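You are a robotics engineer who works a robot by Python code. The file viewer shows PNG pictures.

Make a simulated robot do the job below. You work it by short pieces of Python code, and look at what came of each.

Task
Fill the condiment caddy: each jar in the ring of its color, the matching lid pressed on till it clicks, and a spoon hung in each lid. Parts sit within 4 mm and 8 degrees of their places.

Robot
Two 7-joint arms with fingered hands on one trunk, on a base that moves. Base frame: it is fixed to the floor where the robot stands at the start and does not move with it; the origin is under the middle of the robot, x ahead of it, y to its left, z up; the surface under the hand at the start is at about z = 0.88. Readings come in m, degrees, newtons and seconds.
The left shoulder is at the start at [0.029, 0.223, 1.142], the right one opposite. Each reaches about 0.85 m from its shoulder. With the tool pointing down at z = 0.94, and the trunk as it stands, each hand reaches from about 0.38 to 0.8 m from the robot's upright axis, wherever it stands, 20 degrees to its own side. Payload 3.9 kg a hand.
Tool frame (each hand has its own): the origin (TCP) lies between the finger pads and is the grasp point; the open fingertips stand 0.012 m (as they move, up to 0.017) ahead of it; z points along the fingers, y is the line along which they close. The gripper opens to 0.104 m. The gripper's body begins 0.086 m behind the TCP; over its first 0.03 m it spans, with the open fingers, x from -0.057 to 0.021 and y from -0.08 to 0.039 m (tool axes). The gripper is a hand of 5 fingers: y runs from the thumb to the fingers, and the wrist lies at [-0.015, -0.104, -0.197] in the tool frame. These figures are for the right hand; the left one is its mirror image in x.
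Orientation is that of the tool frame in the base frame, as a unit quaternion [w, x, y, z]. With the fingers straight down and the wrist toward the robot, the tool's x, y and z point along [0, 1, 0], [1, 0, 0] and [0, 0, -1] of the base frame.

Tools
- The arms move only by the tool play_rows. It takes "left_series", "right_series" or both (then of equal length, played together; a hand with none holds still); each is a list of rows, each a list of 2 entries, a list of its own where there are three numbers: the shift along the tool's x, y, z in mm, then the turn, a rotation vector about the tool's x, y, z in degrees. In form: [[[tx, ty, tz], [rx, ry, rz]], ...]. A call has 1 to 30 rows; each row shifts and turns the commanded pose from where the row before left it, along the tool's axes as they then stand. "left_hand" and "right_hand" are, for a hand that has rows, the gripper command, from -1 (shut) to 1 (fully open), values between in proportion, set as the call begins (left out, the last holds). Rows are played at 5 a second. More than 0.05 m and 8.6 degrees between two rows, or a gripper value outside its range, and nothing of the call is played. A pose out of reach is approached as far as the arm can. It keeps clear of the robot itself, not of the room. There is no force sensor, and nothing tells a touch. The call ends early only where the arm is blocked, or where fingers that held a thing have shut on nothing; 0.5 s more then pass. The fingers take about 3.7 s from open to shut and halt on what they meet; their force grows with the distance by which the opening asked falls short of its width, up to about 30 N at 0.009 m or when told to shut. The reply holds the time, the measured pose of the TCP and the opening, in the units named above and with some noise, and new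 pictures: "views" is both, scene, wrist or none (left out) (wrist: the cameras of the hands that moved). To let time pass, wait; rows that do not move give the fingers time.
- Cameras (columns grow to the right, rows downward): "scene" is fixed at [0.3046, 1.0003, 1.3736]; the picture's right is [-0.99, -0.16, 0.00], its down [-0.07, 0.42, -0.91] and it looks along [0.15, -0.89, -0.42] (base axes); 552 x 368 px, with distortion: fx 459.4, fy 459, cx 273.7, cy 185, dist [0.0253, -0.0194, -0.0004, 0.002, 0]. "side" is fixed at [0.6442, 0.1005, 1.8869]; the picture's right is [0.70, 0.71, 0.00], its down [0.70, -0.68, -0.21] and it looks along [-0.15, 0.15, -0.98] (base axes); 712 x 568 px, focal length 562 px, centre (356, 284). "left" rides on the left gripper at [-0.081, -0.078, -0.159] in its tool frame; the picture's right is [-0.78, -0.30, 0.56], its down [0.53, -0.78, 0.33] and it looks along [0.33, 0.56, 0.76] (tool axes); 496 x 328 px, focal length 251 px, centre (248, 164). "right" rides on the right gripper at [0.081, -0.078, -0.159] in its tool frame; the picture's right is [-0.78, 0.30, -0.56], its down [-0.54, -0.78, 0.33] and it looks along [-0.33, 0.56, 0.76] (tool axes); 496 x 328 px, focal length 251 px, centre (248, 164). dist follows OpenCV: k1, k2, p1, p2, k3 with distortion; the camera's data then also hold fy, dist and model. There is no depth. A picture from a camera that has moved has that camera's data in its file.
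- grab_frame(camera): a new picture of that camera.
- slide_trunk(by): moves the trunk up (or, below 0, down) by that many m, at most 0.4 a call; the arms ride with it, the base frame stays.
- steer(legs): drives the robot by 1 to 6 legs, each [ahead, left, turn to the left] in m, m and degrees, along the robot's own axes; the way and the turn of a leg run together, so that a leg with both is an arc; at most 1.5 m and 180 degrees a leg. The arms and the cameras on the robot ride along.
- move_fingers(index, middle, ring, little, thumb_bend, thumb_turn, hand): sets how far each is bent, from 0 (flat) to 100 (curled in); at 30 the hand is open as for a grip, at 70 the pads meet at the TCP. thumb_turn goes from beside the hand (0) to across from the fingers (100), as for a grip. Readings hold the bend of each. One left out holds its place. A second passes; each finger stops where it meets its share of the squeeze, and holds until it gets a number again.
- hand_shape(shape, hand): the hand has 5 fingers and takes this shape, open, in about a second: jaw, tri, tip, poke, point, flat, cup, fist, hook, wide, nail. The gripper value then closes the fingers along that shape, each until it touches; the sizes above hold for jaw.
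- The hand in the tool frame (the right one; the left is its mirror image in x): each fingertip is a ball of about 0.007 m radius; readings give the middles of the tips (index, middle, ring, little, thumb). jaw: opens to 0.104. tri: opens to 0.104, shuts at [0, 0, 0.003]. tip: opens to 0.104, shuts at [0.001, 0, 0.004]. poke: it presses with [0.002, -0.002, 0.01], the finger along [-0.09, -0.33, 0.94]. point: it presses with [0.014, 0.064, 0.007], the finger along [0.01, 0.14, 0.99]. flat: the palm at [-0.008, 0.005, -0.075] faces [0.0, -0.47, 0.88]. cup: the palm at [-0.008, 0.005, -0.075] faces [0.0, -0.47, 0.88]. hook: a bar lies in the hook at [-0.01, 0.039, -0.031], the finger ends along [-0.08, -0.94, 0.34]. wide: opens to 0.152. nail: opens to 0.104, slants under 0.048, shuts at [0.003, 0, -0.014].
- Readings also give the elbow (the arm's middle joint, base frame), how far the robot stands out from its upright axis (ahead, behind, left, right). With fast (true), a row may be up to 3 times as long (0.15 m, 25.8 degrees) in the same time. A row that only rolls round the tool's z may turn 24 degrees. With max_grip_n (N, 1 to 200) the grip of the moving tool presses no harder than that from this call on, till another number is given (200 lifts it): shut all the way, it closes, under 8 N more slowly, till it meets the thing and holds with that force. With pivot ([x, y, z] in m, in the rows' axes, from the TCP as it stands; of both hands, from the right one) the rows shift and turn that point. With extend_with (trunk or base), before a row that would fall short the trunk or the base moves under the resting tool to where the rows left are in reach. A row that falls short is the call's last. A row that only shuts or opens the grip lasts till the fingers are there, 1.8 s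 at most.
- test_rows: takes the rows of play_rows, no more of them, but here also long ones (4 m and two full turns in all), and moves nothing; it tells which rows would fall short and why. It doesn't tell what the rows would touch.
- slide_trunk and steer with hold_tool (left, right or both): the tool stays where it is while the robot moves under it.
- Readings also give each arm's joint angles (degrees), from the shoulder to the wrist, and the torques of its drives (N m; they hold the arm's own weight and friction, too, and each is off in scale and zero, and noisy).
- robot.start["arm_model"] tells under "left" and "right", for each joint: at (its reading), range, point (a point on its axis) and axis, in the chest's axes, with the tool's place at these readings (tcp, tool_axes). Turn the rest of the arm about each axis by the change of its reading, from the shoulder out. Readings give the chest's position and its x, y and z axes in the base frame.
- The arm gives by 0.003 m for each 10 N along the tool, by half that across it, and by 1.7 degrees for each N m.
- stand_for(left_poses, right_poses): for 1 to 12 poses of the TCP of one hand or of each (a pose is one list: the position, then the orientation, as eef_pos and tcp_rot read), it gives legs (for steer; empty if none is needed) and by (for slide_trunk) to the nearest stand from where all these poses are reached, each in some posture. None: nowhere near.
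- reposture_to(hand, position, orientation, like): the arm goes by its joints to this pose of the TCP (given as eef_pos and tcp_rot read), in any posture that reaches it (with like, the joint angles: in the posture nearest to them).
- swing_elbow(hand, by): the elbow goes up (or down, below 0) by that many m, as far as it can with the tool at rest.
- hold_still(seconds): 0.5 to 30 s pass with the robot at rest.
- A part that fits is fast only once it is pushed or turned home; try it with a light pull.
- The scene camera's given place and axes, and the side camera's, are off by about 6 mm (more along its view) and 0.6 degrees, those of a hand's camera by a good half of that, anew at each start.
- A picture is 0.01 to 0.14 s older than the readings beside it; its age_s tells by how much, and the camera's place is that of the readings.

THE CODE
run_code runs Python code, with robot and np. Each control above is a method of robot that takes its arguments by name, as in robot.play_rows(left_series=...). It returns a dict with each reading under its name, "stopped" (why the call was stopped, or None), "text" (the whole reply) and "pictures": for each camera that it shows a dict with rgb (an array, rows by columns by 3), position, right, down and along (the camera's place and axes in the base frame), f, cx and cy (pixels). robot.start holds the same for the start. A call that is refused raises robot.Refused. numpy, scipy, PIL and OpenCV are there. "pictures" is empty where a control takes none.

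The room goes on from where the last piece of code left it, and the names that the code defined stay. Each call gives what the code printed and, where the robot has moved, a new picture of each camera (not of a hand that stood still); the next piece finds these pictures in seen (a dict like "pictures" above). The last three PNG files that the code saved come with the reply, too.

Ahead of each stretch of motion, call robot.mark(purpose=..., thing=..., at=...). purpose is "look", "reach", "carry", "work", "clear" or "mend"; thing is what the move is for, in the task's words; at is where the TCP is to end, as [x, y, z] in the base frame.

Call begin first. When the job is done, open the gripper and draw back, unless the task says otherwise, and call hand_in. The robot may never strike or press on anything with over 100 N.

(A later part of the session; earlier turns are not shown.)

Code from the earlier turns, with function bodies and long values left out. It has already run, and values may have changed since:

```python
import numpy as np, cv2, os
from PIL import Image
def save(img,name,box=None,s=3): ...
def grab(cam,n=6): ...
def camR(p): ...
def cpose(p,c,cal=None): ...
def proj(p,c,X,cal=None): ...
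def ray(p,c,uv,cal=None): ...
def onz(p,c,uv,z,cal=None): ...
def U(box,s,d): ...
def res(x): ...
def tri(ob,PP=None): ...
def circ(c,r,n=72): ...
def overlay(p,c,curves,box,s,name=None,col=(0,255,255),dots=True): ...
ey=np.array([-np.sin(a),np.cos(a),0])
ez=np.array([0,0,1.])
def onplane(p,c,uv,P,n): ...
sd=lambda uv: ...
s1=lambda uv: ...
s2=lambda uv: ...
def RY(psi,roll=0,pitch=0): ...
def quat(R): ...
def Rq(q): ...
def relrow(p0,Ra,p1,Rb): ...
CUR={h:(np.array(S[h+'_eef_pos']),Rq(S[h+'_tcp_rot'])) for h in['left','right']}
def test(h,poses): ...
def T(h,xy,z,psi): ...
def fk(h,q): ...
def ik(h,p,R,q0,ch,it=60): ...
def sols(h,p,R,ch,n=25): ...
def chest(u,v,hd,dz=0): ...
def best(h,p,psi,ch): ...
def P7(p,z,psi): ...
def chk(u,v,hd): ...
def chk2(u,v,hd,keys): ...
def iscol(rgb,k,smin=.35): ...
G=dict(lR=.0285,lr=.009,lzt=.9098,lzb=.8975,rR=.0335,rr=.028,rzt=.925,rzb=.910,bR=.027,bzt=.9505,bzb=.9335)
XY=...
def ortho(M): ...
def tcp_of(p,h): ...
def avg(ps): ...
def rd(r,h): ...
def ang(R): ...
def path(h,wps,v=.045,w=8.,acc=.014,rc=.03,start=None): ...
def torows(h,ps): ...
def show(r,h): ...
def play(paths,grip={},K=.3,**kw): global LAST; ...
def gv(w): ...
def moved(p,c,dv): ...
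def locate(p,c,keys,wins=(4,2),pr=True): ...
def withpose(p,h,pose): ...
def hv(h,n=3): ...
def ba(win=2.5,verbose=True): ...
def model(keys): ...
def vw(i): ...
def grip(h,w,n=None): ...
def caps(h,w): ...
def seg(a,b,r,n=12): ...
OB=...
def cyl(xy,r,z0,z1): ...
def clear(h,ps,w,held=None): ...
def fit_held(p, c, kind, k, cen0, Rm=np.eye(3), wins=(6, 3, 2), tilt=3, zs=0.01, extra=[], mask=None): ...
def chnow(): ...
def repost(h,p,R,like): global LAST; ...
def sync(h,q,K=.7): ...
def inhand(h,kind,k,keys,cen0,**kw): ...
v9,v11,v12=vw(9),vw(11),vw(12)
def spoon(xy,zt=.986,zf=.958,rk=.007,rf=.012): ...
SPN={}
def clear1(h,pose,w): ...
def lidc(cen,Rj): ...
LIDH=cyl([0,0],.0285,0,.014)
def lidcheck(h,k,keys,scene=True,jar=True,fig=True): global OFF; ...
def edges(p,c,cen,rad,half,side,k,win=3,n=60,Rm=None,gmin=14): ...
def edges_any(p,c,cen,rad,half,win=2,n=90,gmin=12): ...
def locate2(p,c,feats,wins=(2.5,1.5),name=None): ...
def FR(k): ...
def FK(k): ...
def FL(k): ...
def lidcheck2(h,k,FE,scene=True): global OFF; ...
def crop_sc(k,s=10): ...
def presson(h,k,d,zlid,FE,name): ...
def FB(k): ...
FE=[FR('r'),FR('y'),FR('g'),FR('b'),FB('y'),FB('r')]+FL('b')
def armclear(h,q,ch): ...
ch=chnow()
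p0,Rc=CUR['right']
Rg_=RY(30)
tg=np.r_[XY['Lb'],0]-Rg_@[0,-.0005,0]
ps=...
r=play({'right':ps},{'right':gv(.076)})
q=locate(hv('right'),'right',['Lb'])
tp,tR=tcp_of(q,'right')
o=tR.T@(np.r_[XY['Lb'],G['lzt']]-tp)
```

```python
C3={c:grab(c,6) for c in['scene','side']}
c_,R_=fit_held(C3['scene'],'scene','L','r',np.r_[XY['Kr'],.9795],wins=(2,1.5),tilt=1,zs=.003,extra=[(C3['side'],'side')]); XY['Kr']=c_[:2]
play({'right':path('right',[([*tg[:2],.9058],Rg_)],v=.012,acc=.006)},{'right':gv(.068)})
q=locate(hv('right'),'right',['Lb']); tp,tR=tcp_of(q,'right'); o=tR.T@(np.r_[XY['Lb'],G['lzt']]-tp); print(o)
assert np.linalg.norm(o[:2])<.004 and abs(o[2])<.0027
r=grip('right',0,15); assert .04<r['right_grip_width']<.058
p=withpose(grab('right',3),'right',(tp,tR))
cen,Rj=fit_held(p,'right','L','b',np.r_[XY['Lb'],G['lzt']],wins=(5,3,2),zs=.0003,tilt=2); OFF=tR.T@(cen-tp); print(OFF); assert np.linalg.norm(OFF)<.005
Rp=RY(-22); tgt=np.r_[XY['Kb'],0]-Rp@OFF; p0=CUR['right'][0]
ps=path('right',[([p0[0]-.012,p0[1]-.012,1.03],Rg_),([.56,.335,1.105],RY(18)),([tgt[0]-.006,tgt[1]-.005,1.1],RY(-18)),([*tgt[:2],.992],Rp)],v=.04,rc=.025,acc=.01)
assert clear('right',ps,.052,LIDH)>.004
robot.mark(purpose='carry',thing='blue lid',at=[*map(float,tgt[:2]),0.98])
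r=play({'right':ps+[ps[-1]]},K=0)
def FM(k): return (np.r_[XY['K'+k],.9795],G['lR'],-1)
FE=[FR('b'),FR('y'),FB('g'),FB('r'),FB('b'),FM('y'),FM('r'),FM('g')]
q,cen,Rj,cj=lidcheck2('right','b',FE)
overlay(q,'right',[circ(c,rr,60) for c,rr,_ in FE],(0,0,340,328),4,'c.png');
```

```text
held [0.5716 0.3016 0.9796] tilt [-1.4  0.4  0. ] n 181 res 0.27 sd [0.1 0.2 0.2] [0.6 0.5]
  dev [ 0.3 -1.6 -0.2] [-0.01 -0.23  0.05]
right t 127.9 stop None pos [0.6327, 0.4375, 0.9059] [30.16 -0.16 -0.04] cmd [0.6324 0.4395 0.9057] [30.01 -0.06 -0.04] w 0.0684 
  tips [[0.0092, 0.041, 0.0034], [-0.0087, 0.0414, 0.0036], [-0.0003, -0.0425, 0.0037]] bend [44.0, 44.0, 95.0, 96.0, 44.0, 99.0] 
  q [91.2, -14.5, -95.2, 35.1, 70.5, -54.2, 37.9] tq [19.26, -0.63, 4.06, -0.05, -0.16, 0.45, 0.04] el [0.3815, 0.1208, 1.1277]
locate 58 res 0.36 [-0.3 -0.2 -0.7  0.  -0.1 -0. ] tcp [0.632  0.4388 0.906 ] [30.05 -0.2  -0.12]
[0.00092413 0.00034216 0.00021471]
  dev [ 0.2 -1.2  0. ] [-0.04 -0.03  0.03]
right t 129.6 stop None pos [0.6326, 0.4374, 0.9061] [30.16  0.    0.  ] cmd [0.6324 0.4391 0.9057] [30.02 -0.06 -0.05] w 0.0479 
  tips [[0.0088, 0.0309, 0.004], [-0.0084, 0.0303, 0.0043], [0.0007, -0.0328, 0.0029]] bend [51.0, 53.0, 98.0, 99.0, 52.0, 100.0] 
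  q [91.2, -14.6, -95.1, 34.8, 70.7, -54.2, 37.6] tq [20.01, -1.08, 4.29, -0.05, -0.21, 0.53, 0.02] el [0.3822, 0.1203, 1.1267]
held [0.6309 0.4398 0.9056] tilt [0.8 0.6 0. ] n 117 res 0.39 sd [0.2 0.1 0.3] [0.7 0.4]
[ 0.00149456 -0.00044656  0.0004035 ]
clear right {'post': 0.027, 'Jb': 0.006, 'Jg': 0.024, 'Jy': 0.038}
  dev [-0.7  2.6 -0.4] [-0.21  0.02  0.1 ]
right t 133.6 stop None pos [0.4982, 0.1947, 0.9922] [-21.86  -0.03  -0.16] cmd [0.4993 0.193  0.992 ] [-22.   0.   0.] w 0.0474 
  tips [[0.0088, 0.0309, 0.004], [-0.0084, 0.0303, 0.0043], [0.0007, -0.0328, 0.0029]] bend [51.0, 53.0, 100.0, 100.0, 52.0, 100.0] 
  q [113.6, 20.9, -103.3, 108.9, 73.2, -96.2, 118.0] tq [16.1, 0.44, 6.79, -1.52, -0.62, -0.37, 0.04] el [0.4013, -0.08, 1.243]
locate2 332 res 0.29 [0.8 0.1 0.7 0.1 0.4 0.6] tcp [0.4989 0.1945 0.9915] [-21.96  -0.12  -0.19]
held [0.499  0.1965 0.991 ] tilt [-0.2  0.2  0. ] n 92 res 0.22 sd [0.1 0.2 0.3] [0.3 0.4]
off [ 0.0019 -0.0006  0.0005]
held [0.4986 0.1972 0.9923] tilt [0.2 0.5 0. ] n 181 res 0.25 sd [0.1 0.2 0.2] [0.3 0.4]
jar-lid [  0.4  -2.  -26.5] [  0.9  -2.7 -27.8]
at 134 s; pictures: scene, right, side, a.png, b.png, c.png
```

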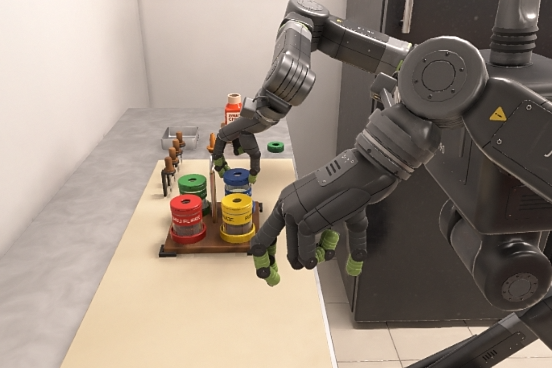

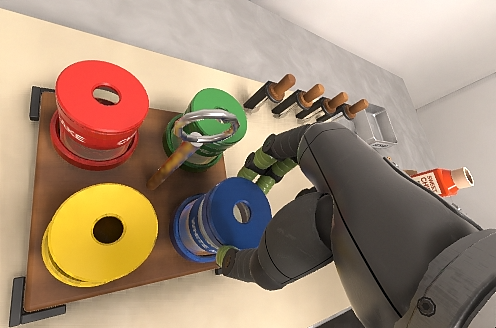

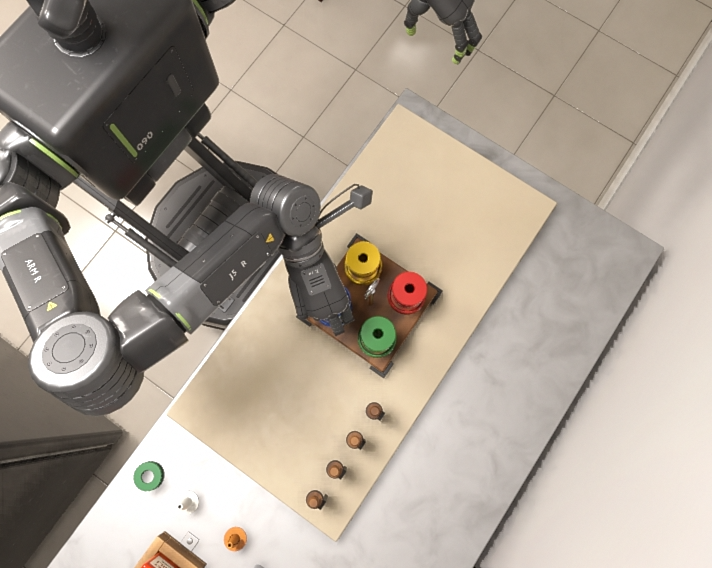

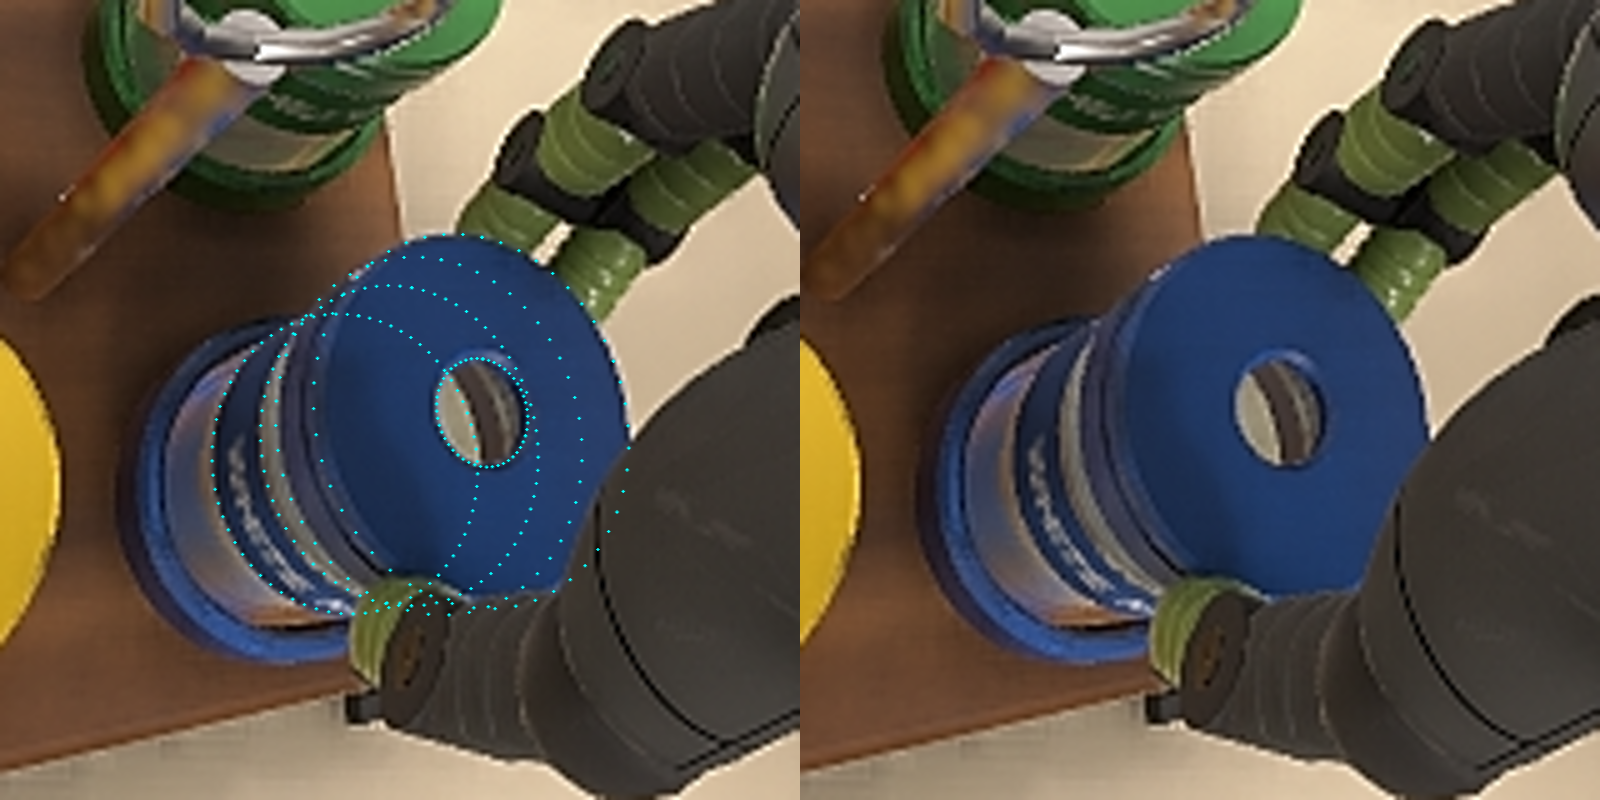

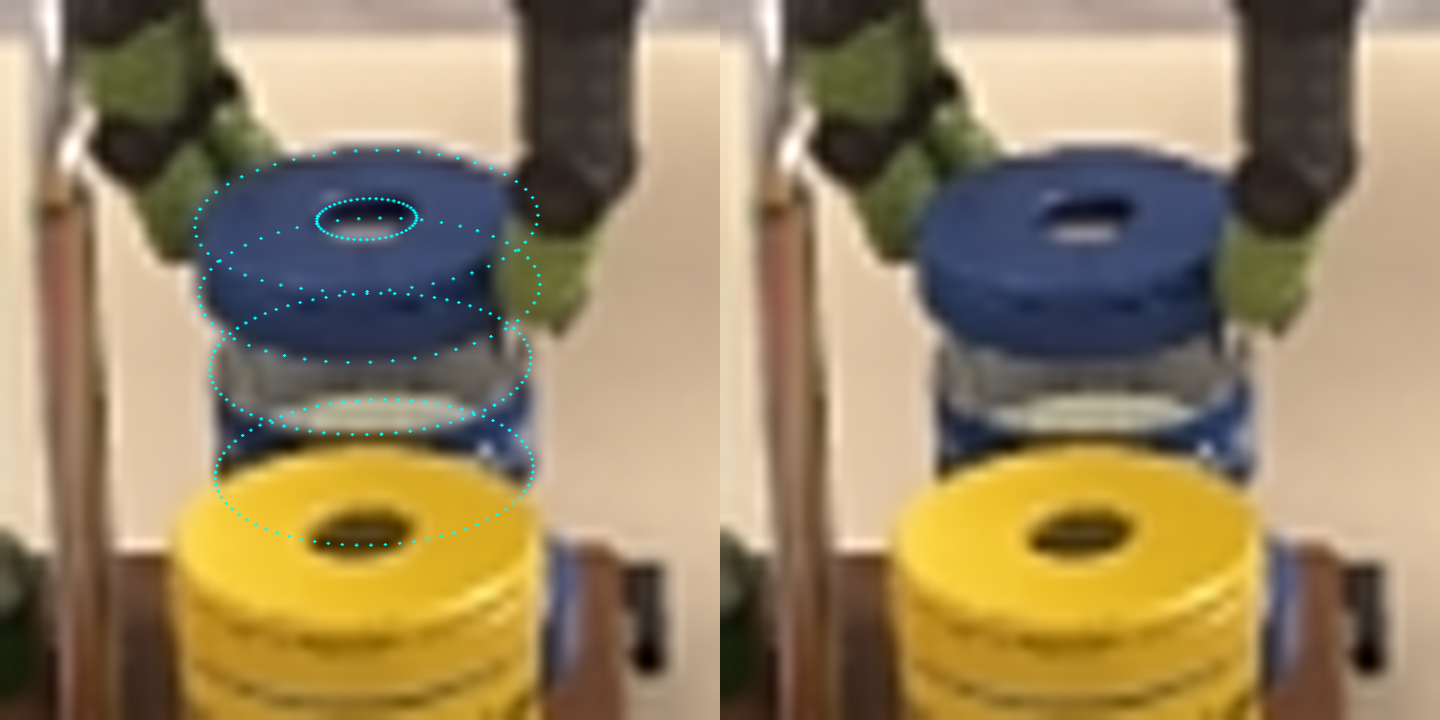

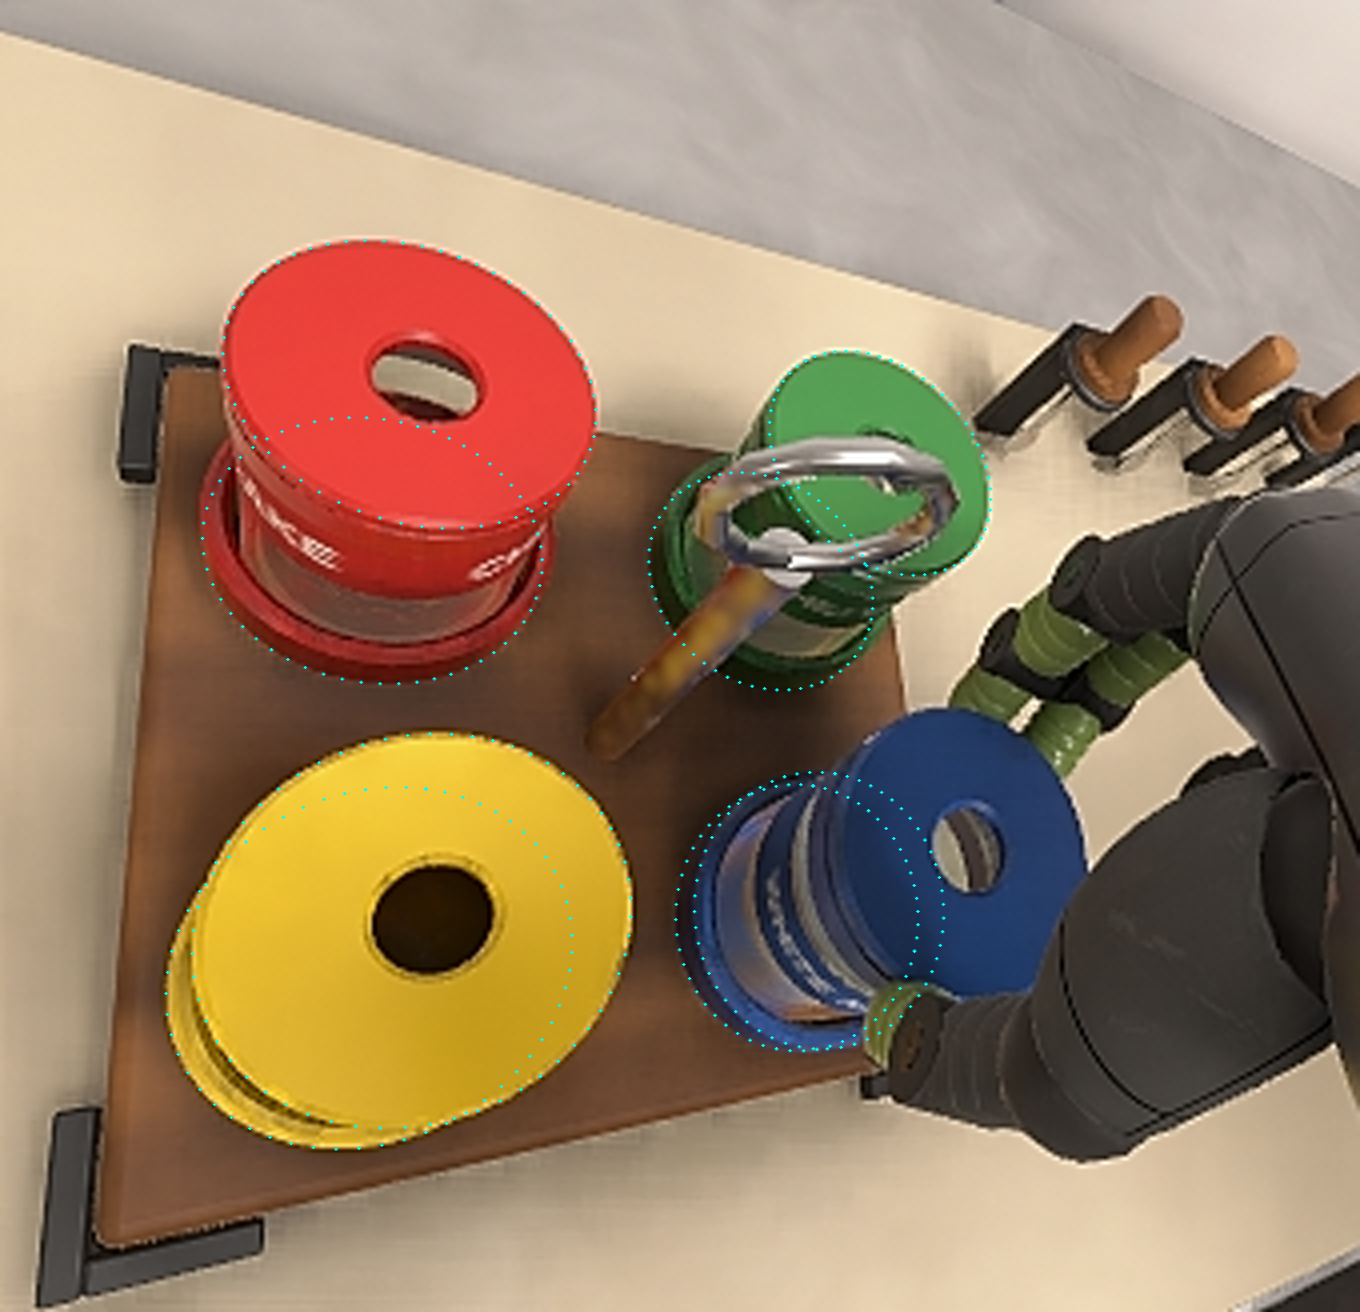

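```python
cj,_=fit_held(q,'right','J','b',cj,wins=(2,1.5),tilt=.05,zs=.0001); XY['Kb']=cj[:2]
OFF=np.array([.0021,-.0008,0]); d=(cj-cen)[:2]; print(d)
p0,Rc=CUR['right']
play({'right':path('right',[(p0+[*(.6*d),-.004],Rc)],v=.003,acc=.002)})
q,cen,Rj,cj=lidcheck2('right','b',FE); sync('right',q,1)
d=(cj-cen)[:2]; assert np.linalg.norm(d)<.0018
q=presson('right','b',.7*d,cen[2]-.0004,FE,'blue lid')
```

```text
held [0.4991 0.1945 0.9645] tilt [-0. -0.  0.] n 87 res 0.19 sd [0.1 0.1 0.1] [0. 0.]
[ 0.00051502 -0.00269895]
  dev [-0.7  0.5 -0.7] [-0.16 -0.    0.09]
right t 134.5 stop None pos [0.4977, 0.191, 0.9877] [-21.86  -0.03  -0.16] cmd [0.4994 0.1915 0.9878] [-21.97  -0.02  -0.04] w 0.0474 
  tips [[0.0088, 0.0309, 0.004], [-0.0084, 0.0303, 0.0043], [0.0007, -0.0328, 0.0029]] bend [51.0, 53.0, 100.0, 100.0, 52.0, 100.0] 
  q [113.1, 21.5, -103.7, 109.6, 72.4, -95.9, 118.4] tq [16.0, 0.33, 6.78, -1.44, -0.58, -0.47, 0.02] el [0.4042, -0.084, 1.241]
locate2 345 res 0.33 [ 0.2  0.7  1.3 -0.5  0.3  0.4] tcp [0.4986 0.1908 0.9862] [-21.99  -0.05  -0.17]
held [0.4986 0.193  0.9861] tilt [0.  0.1 0. ] n 94 res 0.21 sd [0.1 0.2 0.3] [0.3 0.4]
off [ 0.0021 -0.0008  0.0001]
held [0.4984 0.1935 0.9869] tilt [0.5 0.8 0. ] n 154 res 0.24 sd [0.1 0.2 0.2] [0.3 0.4]
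jar-lid [  0.4   1.5 -21.6] [  0.7   1.1 -22.4]
sync [-0.8 -0.7 -1.6]
  dev [-0.2  0.7  1.6] [-0.04 -0.09  0.07]
right t 136.1 stop None pos [0.4985, 0.1921, 0.9793] [-21.86  -0.09  -0.06] cmd [0.4991 0.1915 0.9777] [-21.98  -0.03  -0.11] w 0.0415 
  tips [[0.0091, 0.03, 0.0041], [-0.0081, 0.029, 0.0035], [0.0007, -0.0328, 0.0029]] bend [52.0, 53.0, 100.0, 100.0, 55.0, 100.0] 
  q [113.0, 21.0, -105.0, 109.5, 72.0, -94.9, 119.2] tq [14.69, -1.15, 6.08, -1.43, -0.27, -0.09, 0.01] el [0.4034, -0.0806, 1.2394]
locate2 342 res 0.33 [ 0.3  0.   0.5 -0.2  0.5  0.5] tcp [0.4989 0.1916 0.9791] [-21.98  -0.16  -0.13]
held [0.4993 0.1935 0.9787] tilt [ 0.3 -0.   0. ] n 96 res 0.27 sd [0.2 0.3 0.4] [0.4 0.5]
  dev [-0.3  1.   9.8] [ 0.15 -0.55  0.02]
right t 137.1 stop None pos [0.4988, 0.1925, 0.979] [-22.02  -0.45   0.25] cmd [0.4991 0.1915 0.9687] [-21.98  -0.03  -0.11] w 0.0415 
  tips [[0.0091, 0.03, 0.0041], [-0.0081, 0.029, 0.0035], [-0.0012, -0.0323, 0.0037]] bend [52.0, 53.0, 100.0, 100.0, 55.0, 100.0] 
  q [112.6, 21.1, -105.1, 109.7, 71.2, -94.8, 119.6] tq [8.31, -1.35, 2.48, 0.36, 1.3, 0.8, -0.15] el [0.4026, -0.0806, 1.2404]
locate2 340 res 0.28 [0.1 0.5 1.2 0.1 0.6 0.5] tcp [0.4989 0.1916 0.9775] [-22.02  -0.55   0.22]
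  dev [ 0.2  0.8 -0.1] [-0.13  0.06 -0.36]
right t 138.4 stop None pos [0.4988, 0.1917, 0.9845] [-22.27  -0.03  -0.16] cmd [0.4991 0.1915 0.9837] [-21.98  -0.03  -0.11] w 0.0433 
  tips [[0.0087, 0.0302, 0.0037], [-0.0086, 0.0286, 0.0033], [0.0016, -0.0329, 0.0029]] bend [52.0, 54.0, 100.0, 100.0, 55.0, 99.0] 
  q [113.2, 21.0, -104.2, 109.2, 72.7, -95.7, 119.0] tq [17.29, 0.36, 7.44, -2.11, -0.6, -0.46, 0.01] el [0.4033, -0.0811, 1.2417]
locate2 340 res 0.36 [ 0.6  0.   0.1 -0.5  0.2  0.9] tcp [0.4992 0.1917 0.9838] [-22.46  -0.04  -0.22]
at 138 s; pictures: scene, right, side, b.png, a.png
```

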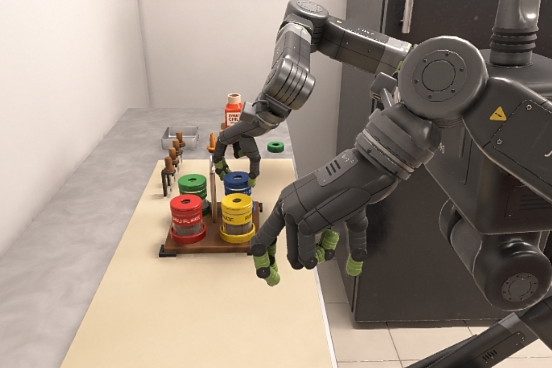

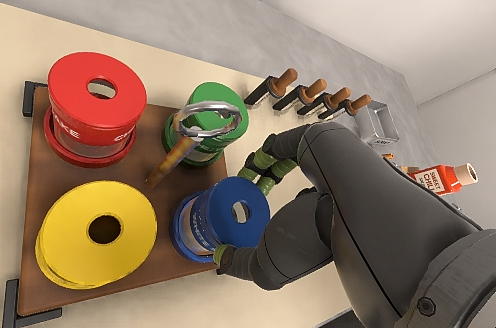

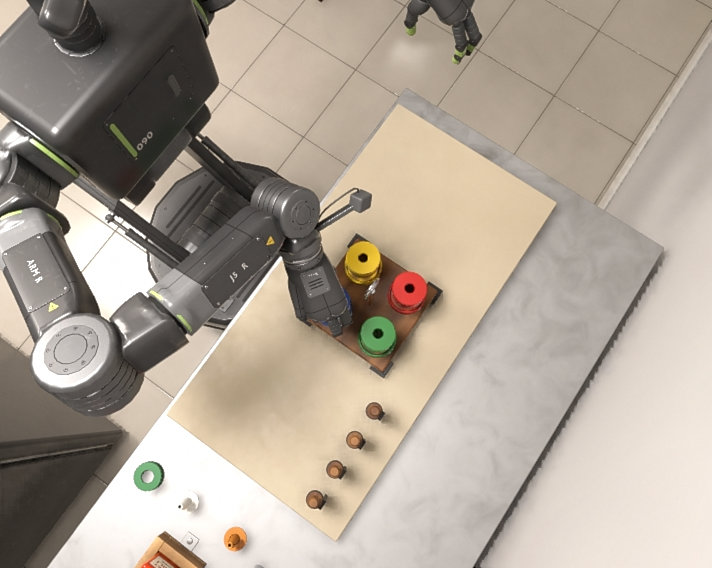

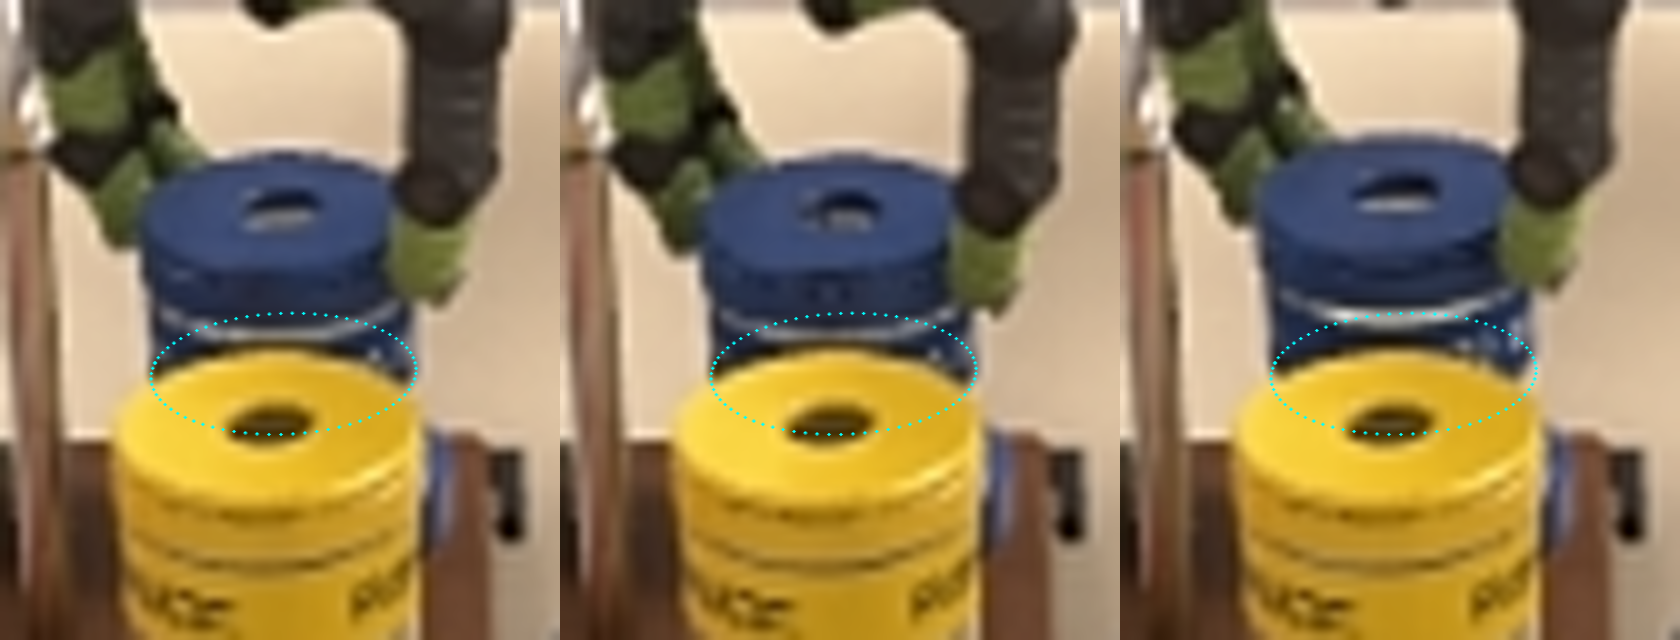

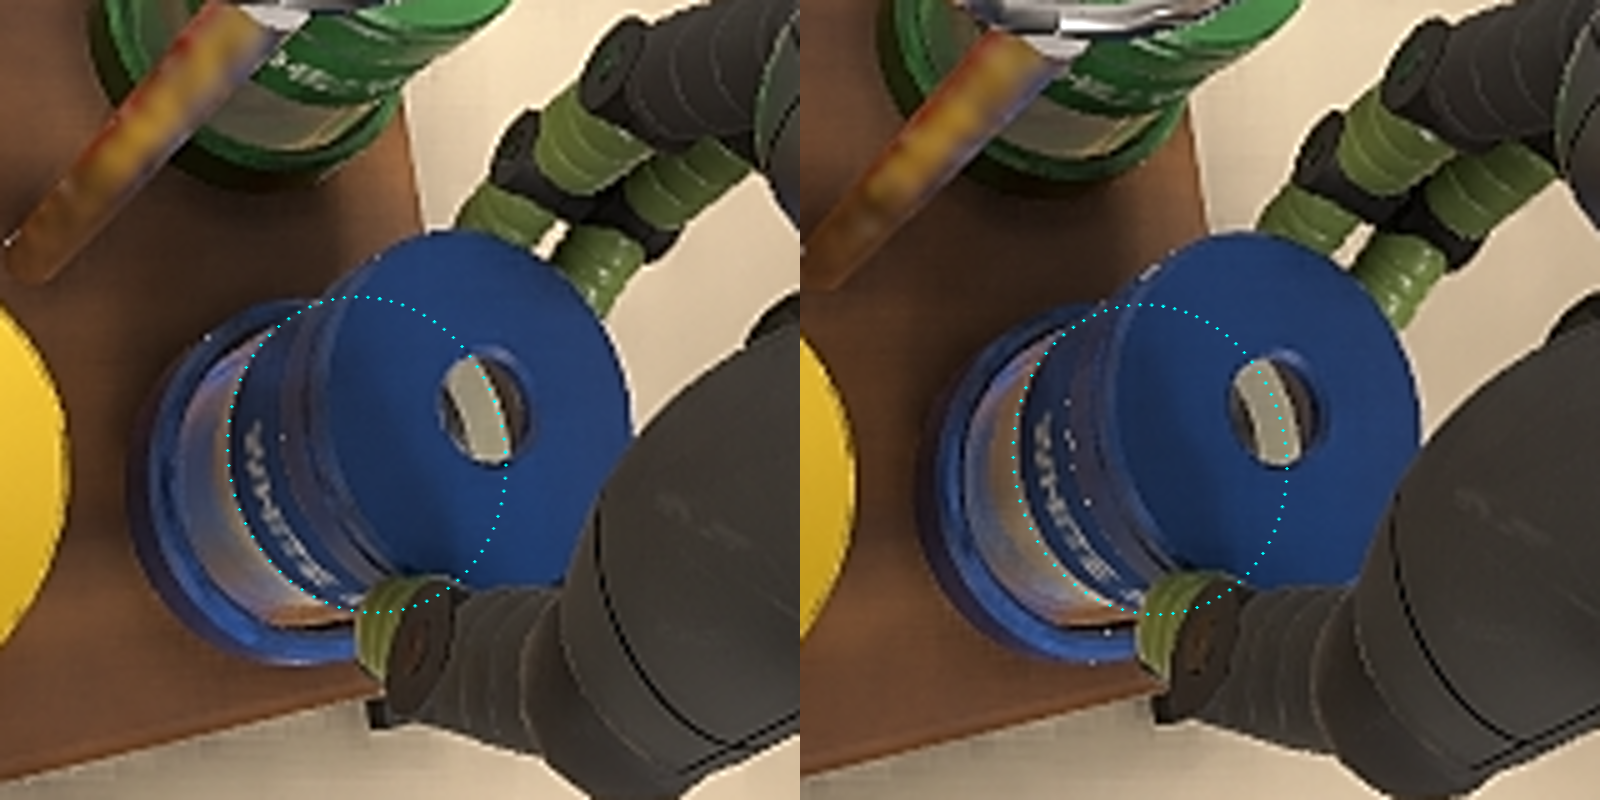

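```python
p0,Rc=CUR['right']
play({'right':[(p0+[0,0,-z],Rc) for z in(.0025,.0047)]},K=.5)
p0,Rc=CUR['right']
robot.mark(purpose='clear',thing='blue lid',at=list(map(float,p0)))
grip('right',.073)
OB['Jb']=cyl(XY['Kb'],.0285,.91,.98)
Rs=RY(60); tg=SPN['1'].copy()
robot.mark(purpose='reach',thing='spoon',at=[*map(float,tg[:2]),.978])
ps=path('right',[([p0[0],p0[1]-.002,1.025],Rc),([.58,.13,1.04],RY(20)),([*tg[:2],1.035],Rs),([*tg[:2],1.005],Rs)],rc=.02,acc=.011)
assert clear('right',ps,.074)>.002
n0=3
play({'right':ps[:n0]},K=0)
play({'right':path('right',[([.58,.13,1.04],RY(20)),([*tg[:2],1.035],Rs),([*tg[:2],1.005],Rs)],rc=.02,acc=.011)},{'right':gv(.036)})
FE=[FR('g'),FB('g'),FB('r'),FB('b'),FM('y'),FM('r'),FM('g')]
q=locate2(hv('right'),'right',FE); sync('right',q,.4); SV=[q]
def spoon2(xy):
    t=np.linspace(0,2*np.pi,24)[:,None]
    return spoon(xy,.9855)+[np.r_[xy,.91]+.006*(np.cos(t)*ey+np.sin(t)*ez)]
cur=sum([spoon2(SPN[i][:2]) for i in'1234'],[])
overlay(q,'right',cur,(146,130,306,290),6,'a.png'); overlay(v12,'right',cur,(140,0,320,120),7,'b.png');
```

```text
dev [0.5 0.2 1.5] [-0.1   0.02 -0.36]
right t 139.1 stop None pos [0.4989, 0.1917, 0.9804] [-22.27  -0.03  -0.16] cmd [0.4993 0.1916 0.9797] [-22.16  -0.04  -0.16] w 0.0433 
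  tips [[0.0087, 0.0299, 0.0039], [-0.0096, 0.0291, 0.0038], [0.0003, -0.0327, 0.003]] bend [52.0, 54.0, 100.0, 100.0, 55.0, 100.0] 
  q [112.8, 21.0, -104.4, 109.4, 72.2, -95.6, 119.3] tq [16.89, -0.65, 7.08, -1.58, -0.67, -0.46, 0.06] el [0.4009, -0.0778, 1.2432]
  dev [-0.3  0.7  1.2] [ 0.08  0.01 -0.17]
right t 140.6 stop None pos [0.4986, 0.191, 0.9819] [-22.27   0.     0.  ] cmd [0.4992 0.1918 0.98  ] [-22.21  -0.03  -0.13] w 0.0753 
  tips [[0.0096, 0.0444, 0.0034], [-0.0095, 0.0443, 0.0043], [0.0001, -0.0441, 0.0019]] bend [42.0, 42.0, 96.0, 98.0, 41.0, 99.0] 
  q [112.8, 21.0, -104.4, 109.4, 72.3, -95.6, 119.3] tq [16.33, -0.04, 6.95, -1.52, -0.51, -0.43, 0.03] el [0.4005, -0.0825, 1.2366]
clear right {'post': 0.028, 's1': 0.033, 's2': 0.026, 'Jb': 0.006, 'Jg': 0.015}
  dev [-1.1  0.2 -0.6] [-0.04  0.03 -0.36]
right t 141.9 stop None pos [0.5009, 0.1872, 1.023] [-20.78  -0.03  -0.16] cmd [0.5025 0.1874 1.0235] [-20.51  -0.04  -0.15] w 0.0753 
  tips [[0.0096, 0.0444, 0.0034], [-0.0095, 0.0443, 0.0043], [0.0001, -0.0441, 0.0019]] bend [42.0, 42.0, 95.0, 97.0, 41.0, 99.0] 
  q [117.5, 22.6, -102.2, 108.7, 76.4, -96.2, 114.2] tq [15.63, -0.83, 6.81, -2.31, -0.57, -0.39, 0.04] el [0.3948, -0.0892, 1.2598]
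  dev [ 0.8 -0.  -1.8] [0.31 0.42 0.06]
right t 145.3 stop None pos [0.6712, 0.1215, 1.0032] [60.09  0.01  0.47] cmd [0.6711 0.1219 1.0045] [60.02 -0.02  0.15] w 0.0347 
  tips [[0.0089, 0.0245, 0.0043], [-0.0093, 0.0242, 0.0039], [-0.0007, -0.026, 0.0037]] bend [56.0, 56.0, 95.0, 96.0, 57.0, 100.0] 
  q [100.2, 36.7, -90.1, 67.5, 106.6, -60.6, -21.4] tq [19.68, -0.65, 7.57, -0.09, 0.27, 0.79, 0.06] el [0.3909, -0.1655, 1.1721]
locate2 166 res 0.31 [-0.5  0.9 -0.3 -0.3 -1.   0.3] tcp [0.6707 0.121  1.0026] [60.05  0.02  0.62]
sync [-0.4 -1.  -1.8]
at 145 s; pictures: scene, right, side, a.png, b.png
```

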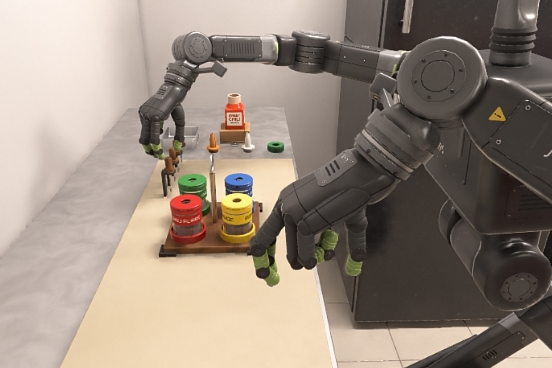

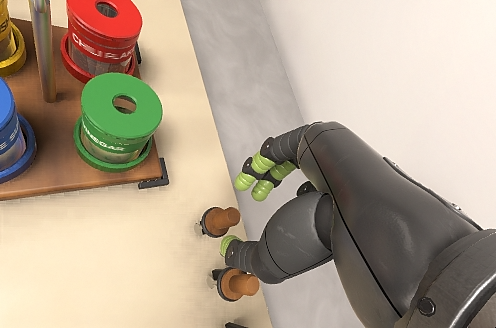

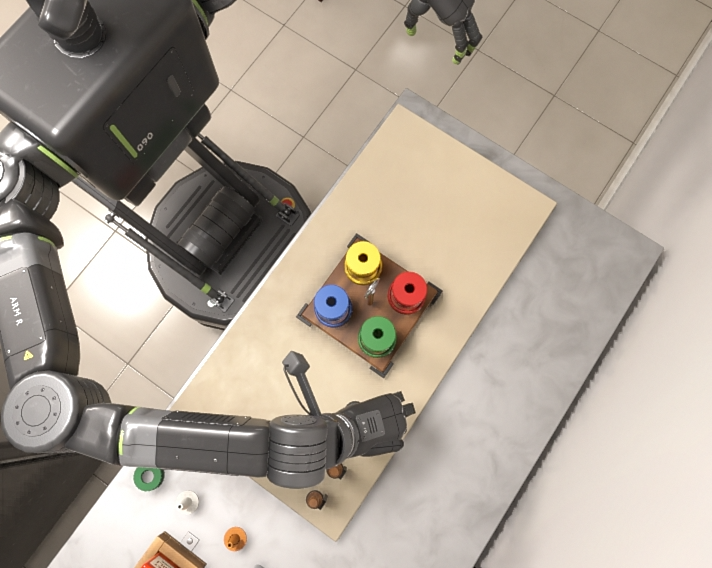

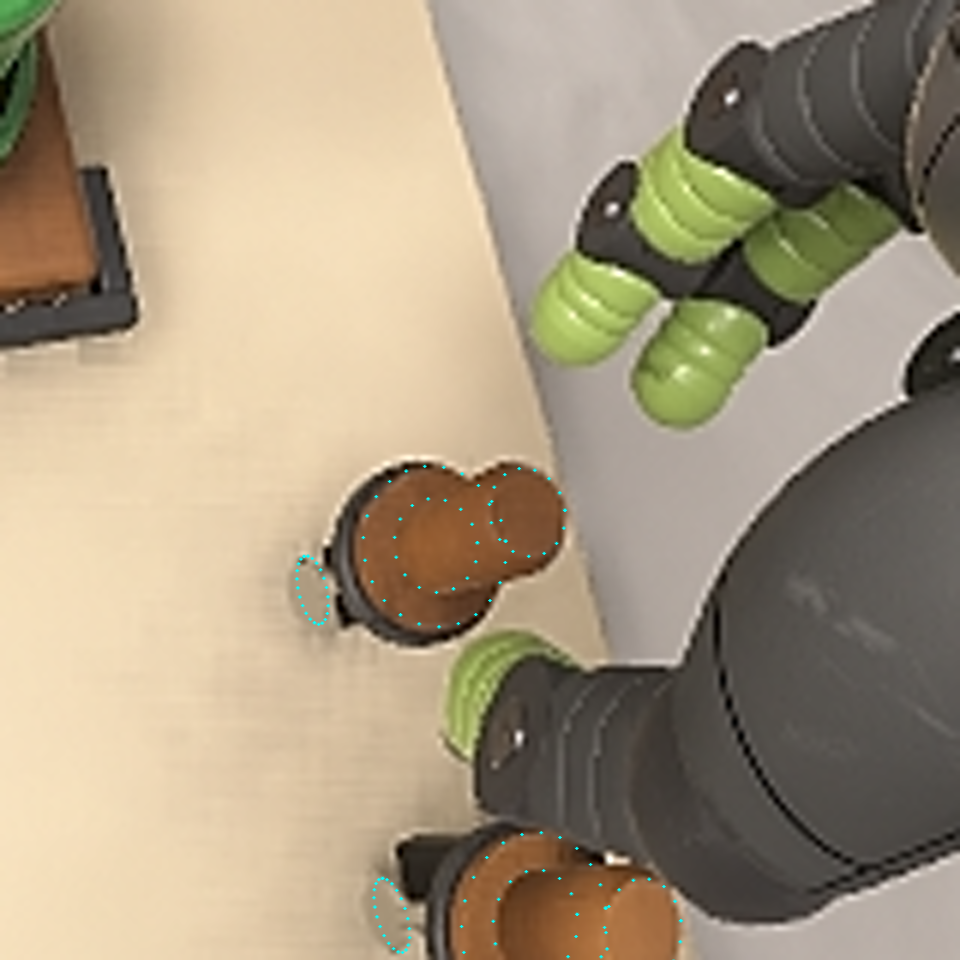

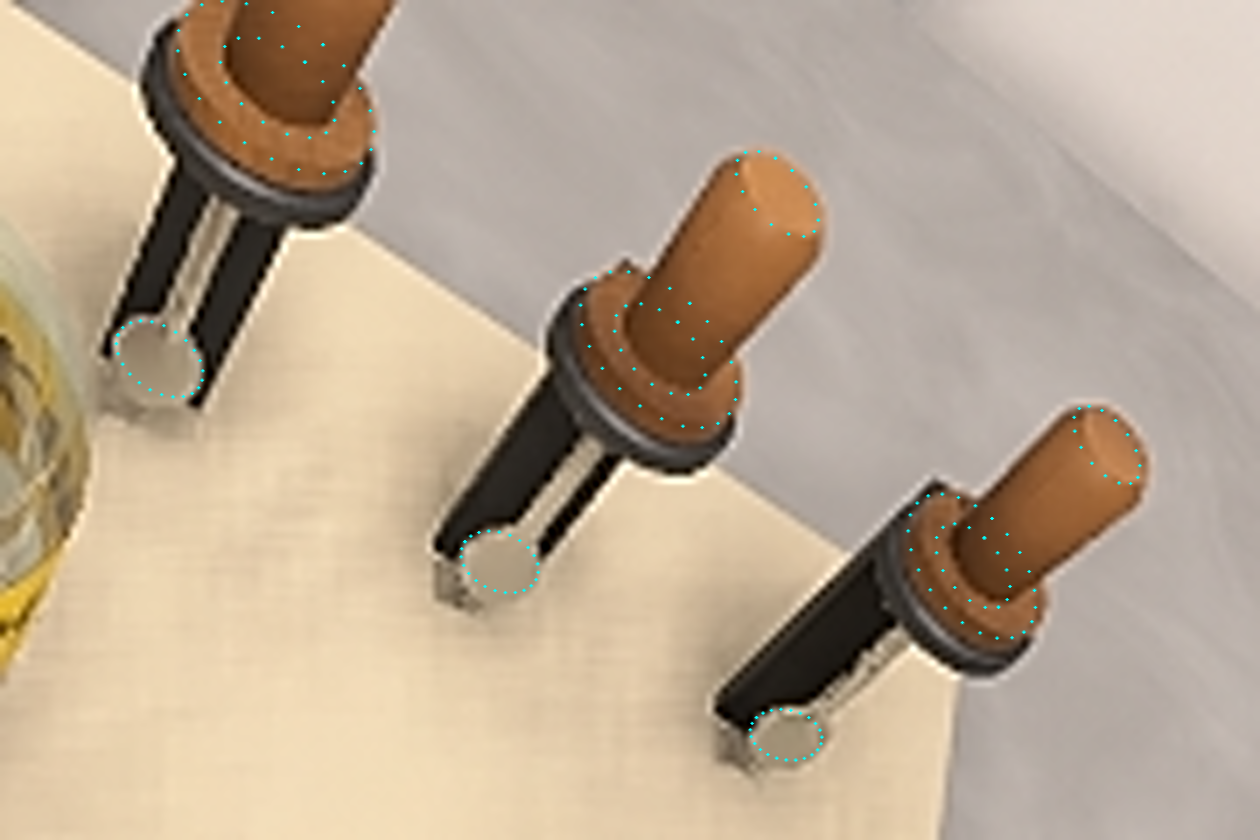

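```python
C4={c:grab(c,6) for c in['scene','side']}
c_,R_=fit_held(C4['scene'],'scene','L','b',np.r_[XY['Kb'],.9795],wins=(2,1.5),tilt=.5,zs=.003,extra=[(C4['side'],'side')]); XY['Kb']=c_[:2]
tg=np.r_[SPN['1'][:2]+[-.0003,0],.978]-Rs@[0,.0005,0]
play({'right':path('right',[(tg,Rs)],v=.012,acc=.006)},{'right':gv(.026)})
q=locate2(hv('right'),'right',FE); tp,tR=tcp_of(q,'right'); o=tR.T@(np.r_[SPN['1'][:2],.974]-tp); print(o)
i0=overlay(q,'right',cur,(176,140,286,260),7)
assert np.linalg.norm(o[:2])<.0025
r=grip('right',0,7)
q=locate2(hv('right'),'right',FE)
Image.fromarray(np.hstack([i0,overlay(q,'right',cur,(176,140,286,260),7)])).save('a.png'); overlay(grab('scene',4),'scene',cur[:4],(135,125,205,205),12,'b.png');
```

```text
held [0.4979 0.1929 0.9792] tilt [-0.1  0.3  0. ] n 216 res 0.25 sd [0.1 0.1 0.2] [0.4 0.4]
  dev [ 2.4 -1.3 -0.8] [ 0.25 -0.04  0.05]
right t 146.7 stop None pos [0.6728, 0.12, 0.9781] [60.09 -0.19  0.17] cmd [0.671  0.1211 0.9778] [60.02 -0.07  0.03] w 0.0251 
  tips [[0.0092, 0.0197, 0.0038], [-0.009, 0.0201, 0.0036], [-0.0003, -0.0215, 0.0038]] bend [60.0, 60.0, 95.0, 96.0, 60.0, 100.0] 
  q [97.4, 37.1, -90.2, 68.5, 105.0, -57.8, -21.6] tq [19.28, -1.17, 7.92, -0.21, 0.28, 0.78, 0.0] el [0.3941, -0.1651, 1.1584]
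locate2 144 res 0.38 [-0.8 -0.8  0.1  0.5 -1.2  0.8] tcp [0.6715 0.1214 0.9767] [60.05 -0.23  0.27]
[0.00089659 0.00015644 0.00271461]
  dev [ 1.6 -0.7 -0.6] [ 0.18 -0.03  0.03]
right t 148.2 stop None pos [0.6727, 0.1202, 0.9781] [60.09 -0.19  0.17] cmd [0.6715 0.1209 0.9776] [60.02 -0.12  0.05] w 0.0079 
  tips [[0.0094, 0.0101, 0.0038], [-0.0095, 0.0101, 0.0041], [-0.0003, -0.0117, 0.0026]] bend [67.0, 67.0, 98.0, 99.0, 66.0, 100.0] 
  q [97.4, 37.1, -90.2, 68.6, 104.9, -57.7, -21.5] tq [19.51, -0.49, 7.87, -0.32, 0.32, 0.72, 0.01] el [0.3941, -0.1651, 1.1584]
locate2 140 res 0.37 [-0.8 -0.8  0.1  0.4 -1.1  0.8] tcp [0.6715 0.1215 0.9767] [60.05 -0.24  0.25]
at 148 s; pictures: scene, right, side, a.png, b.png
```

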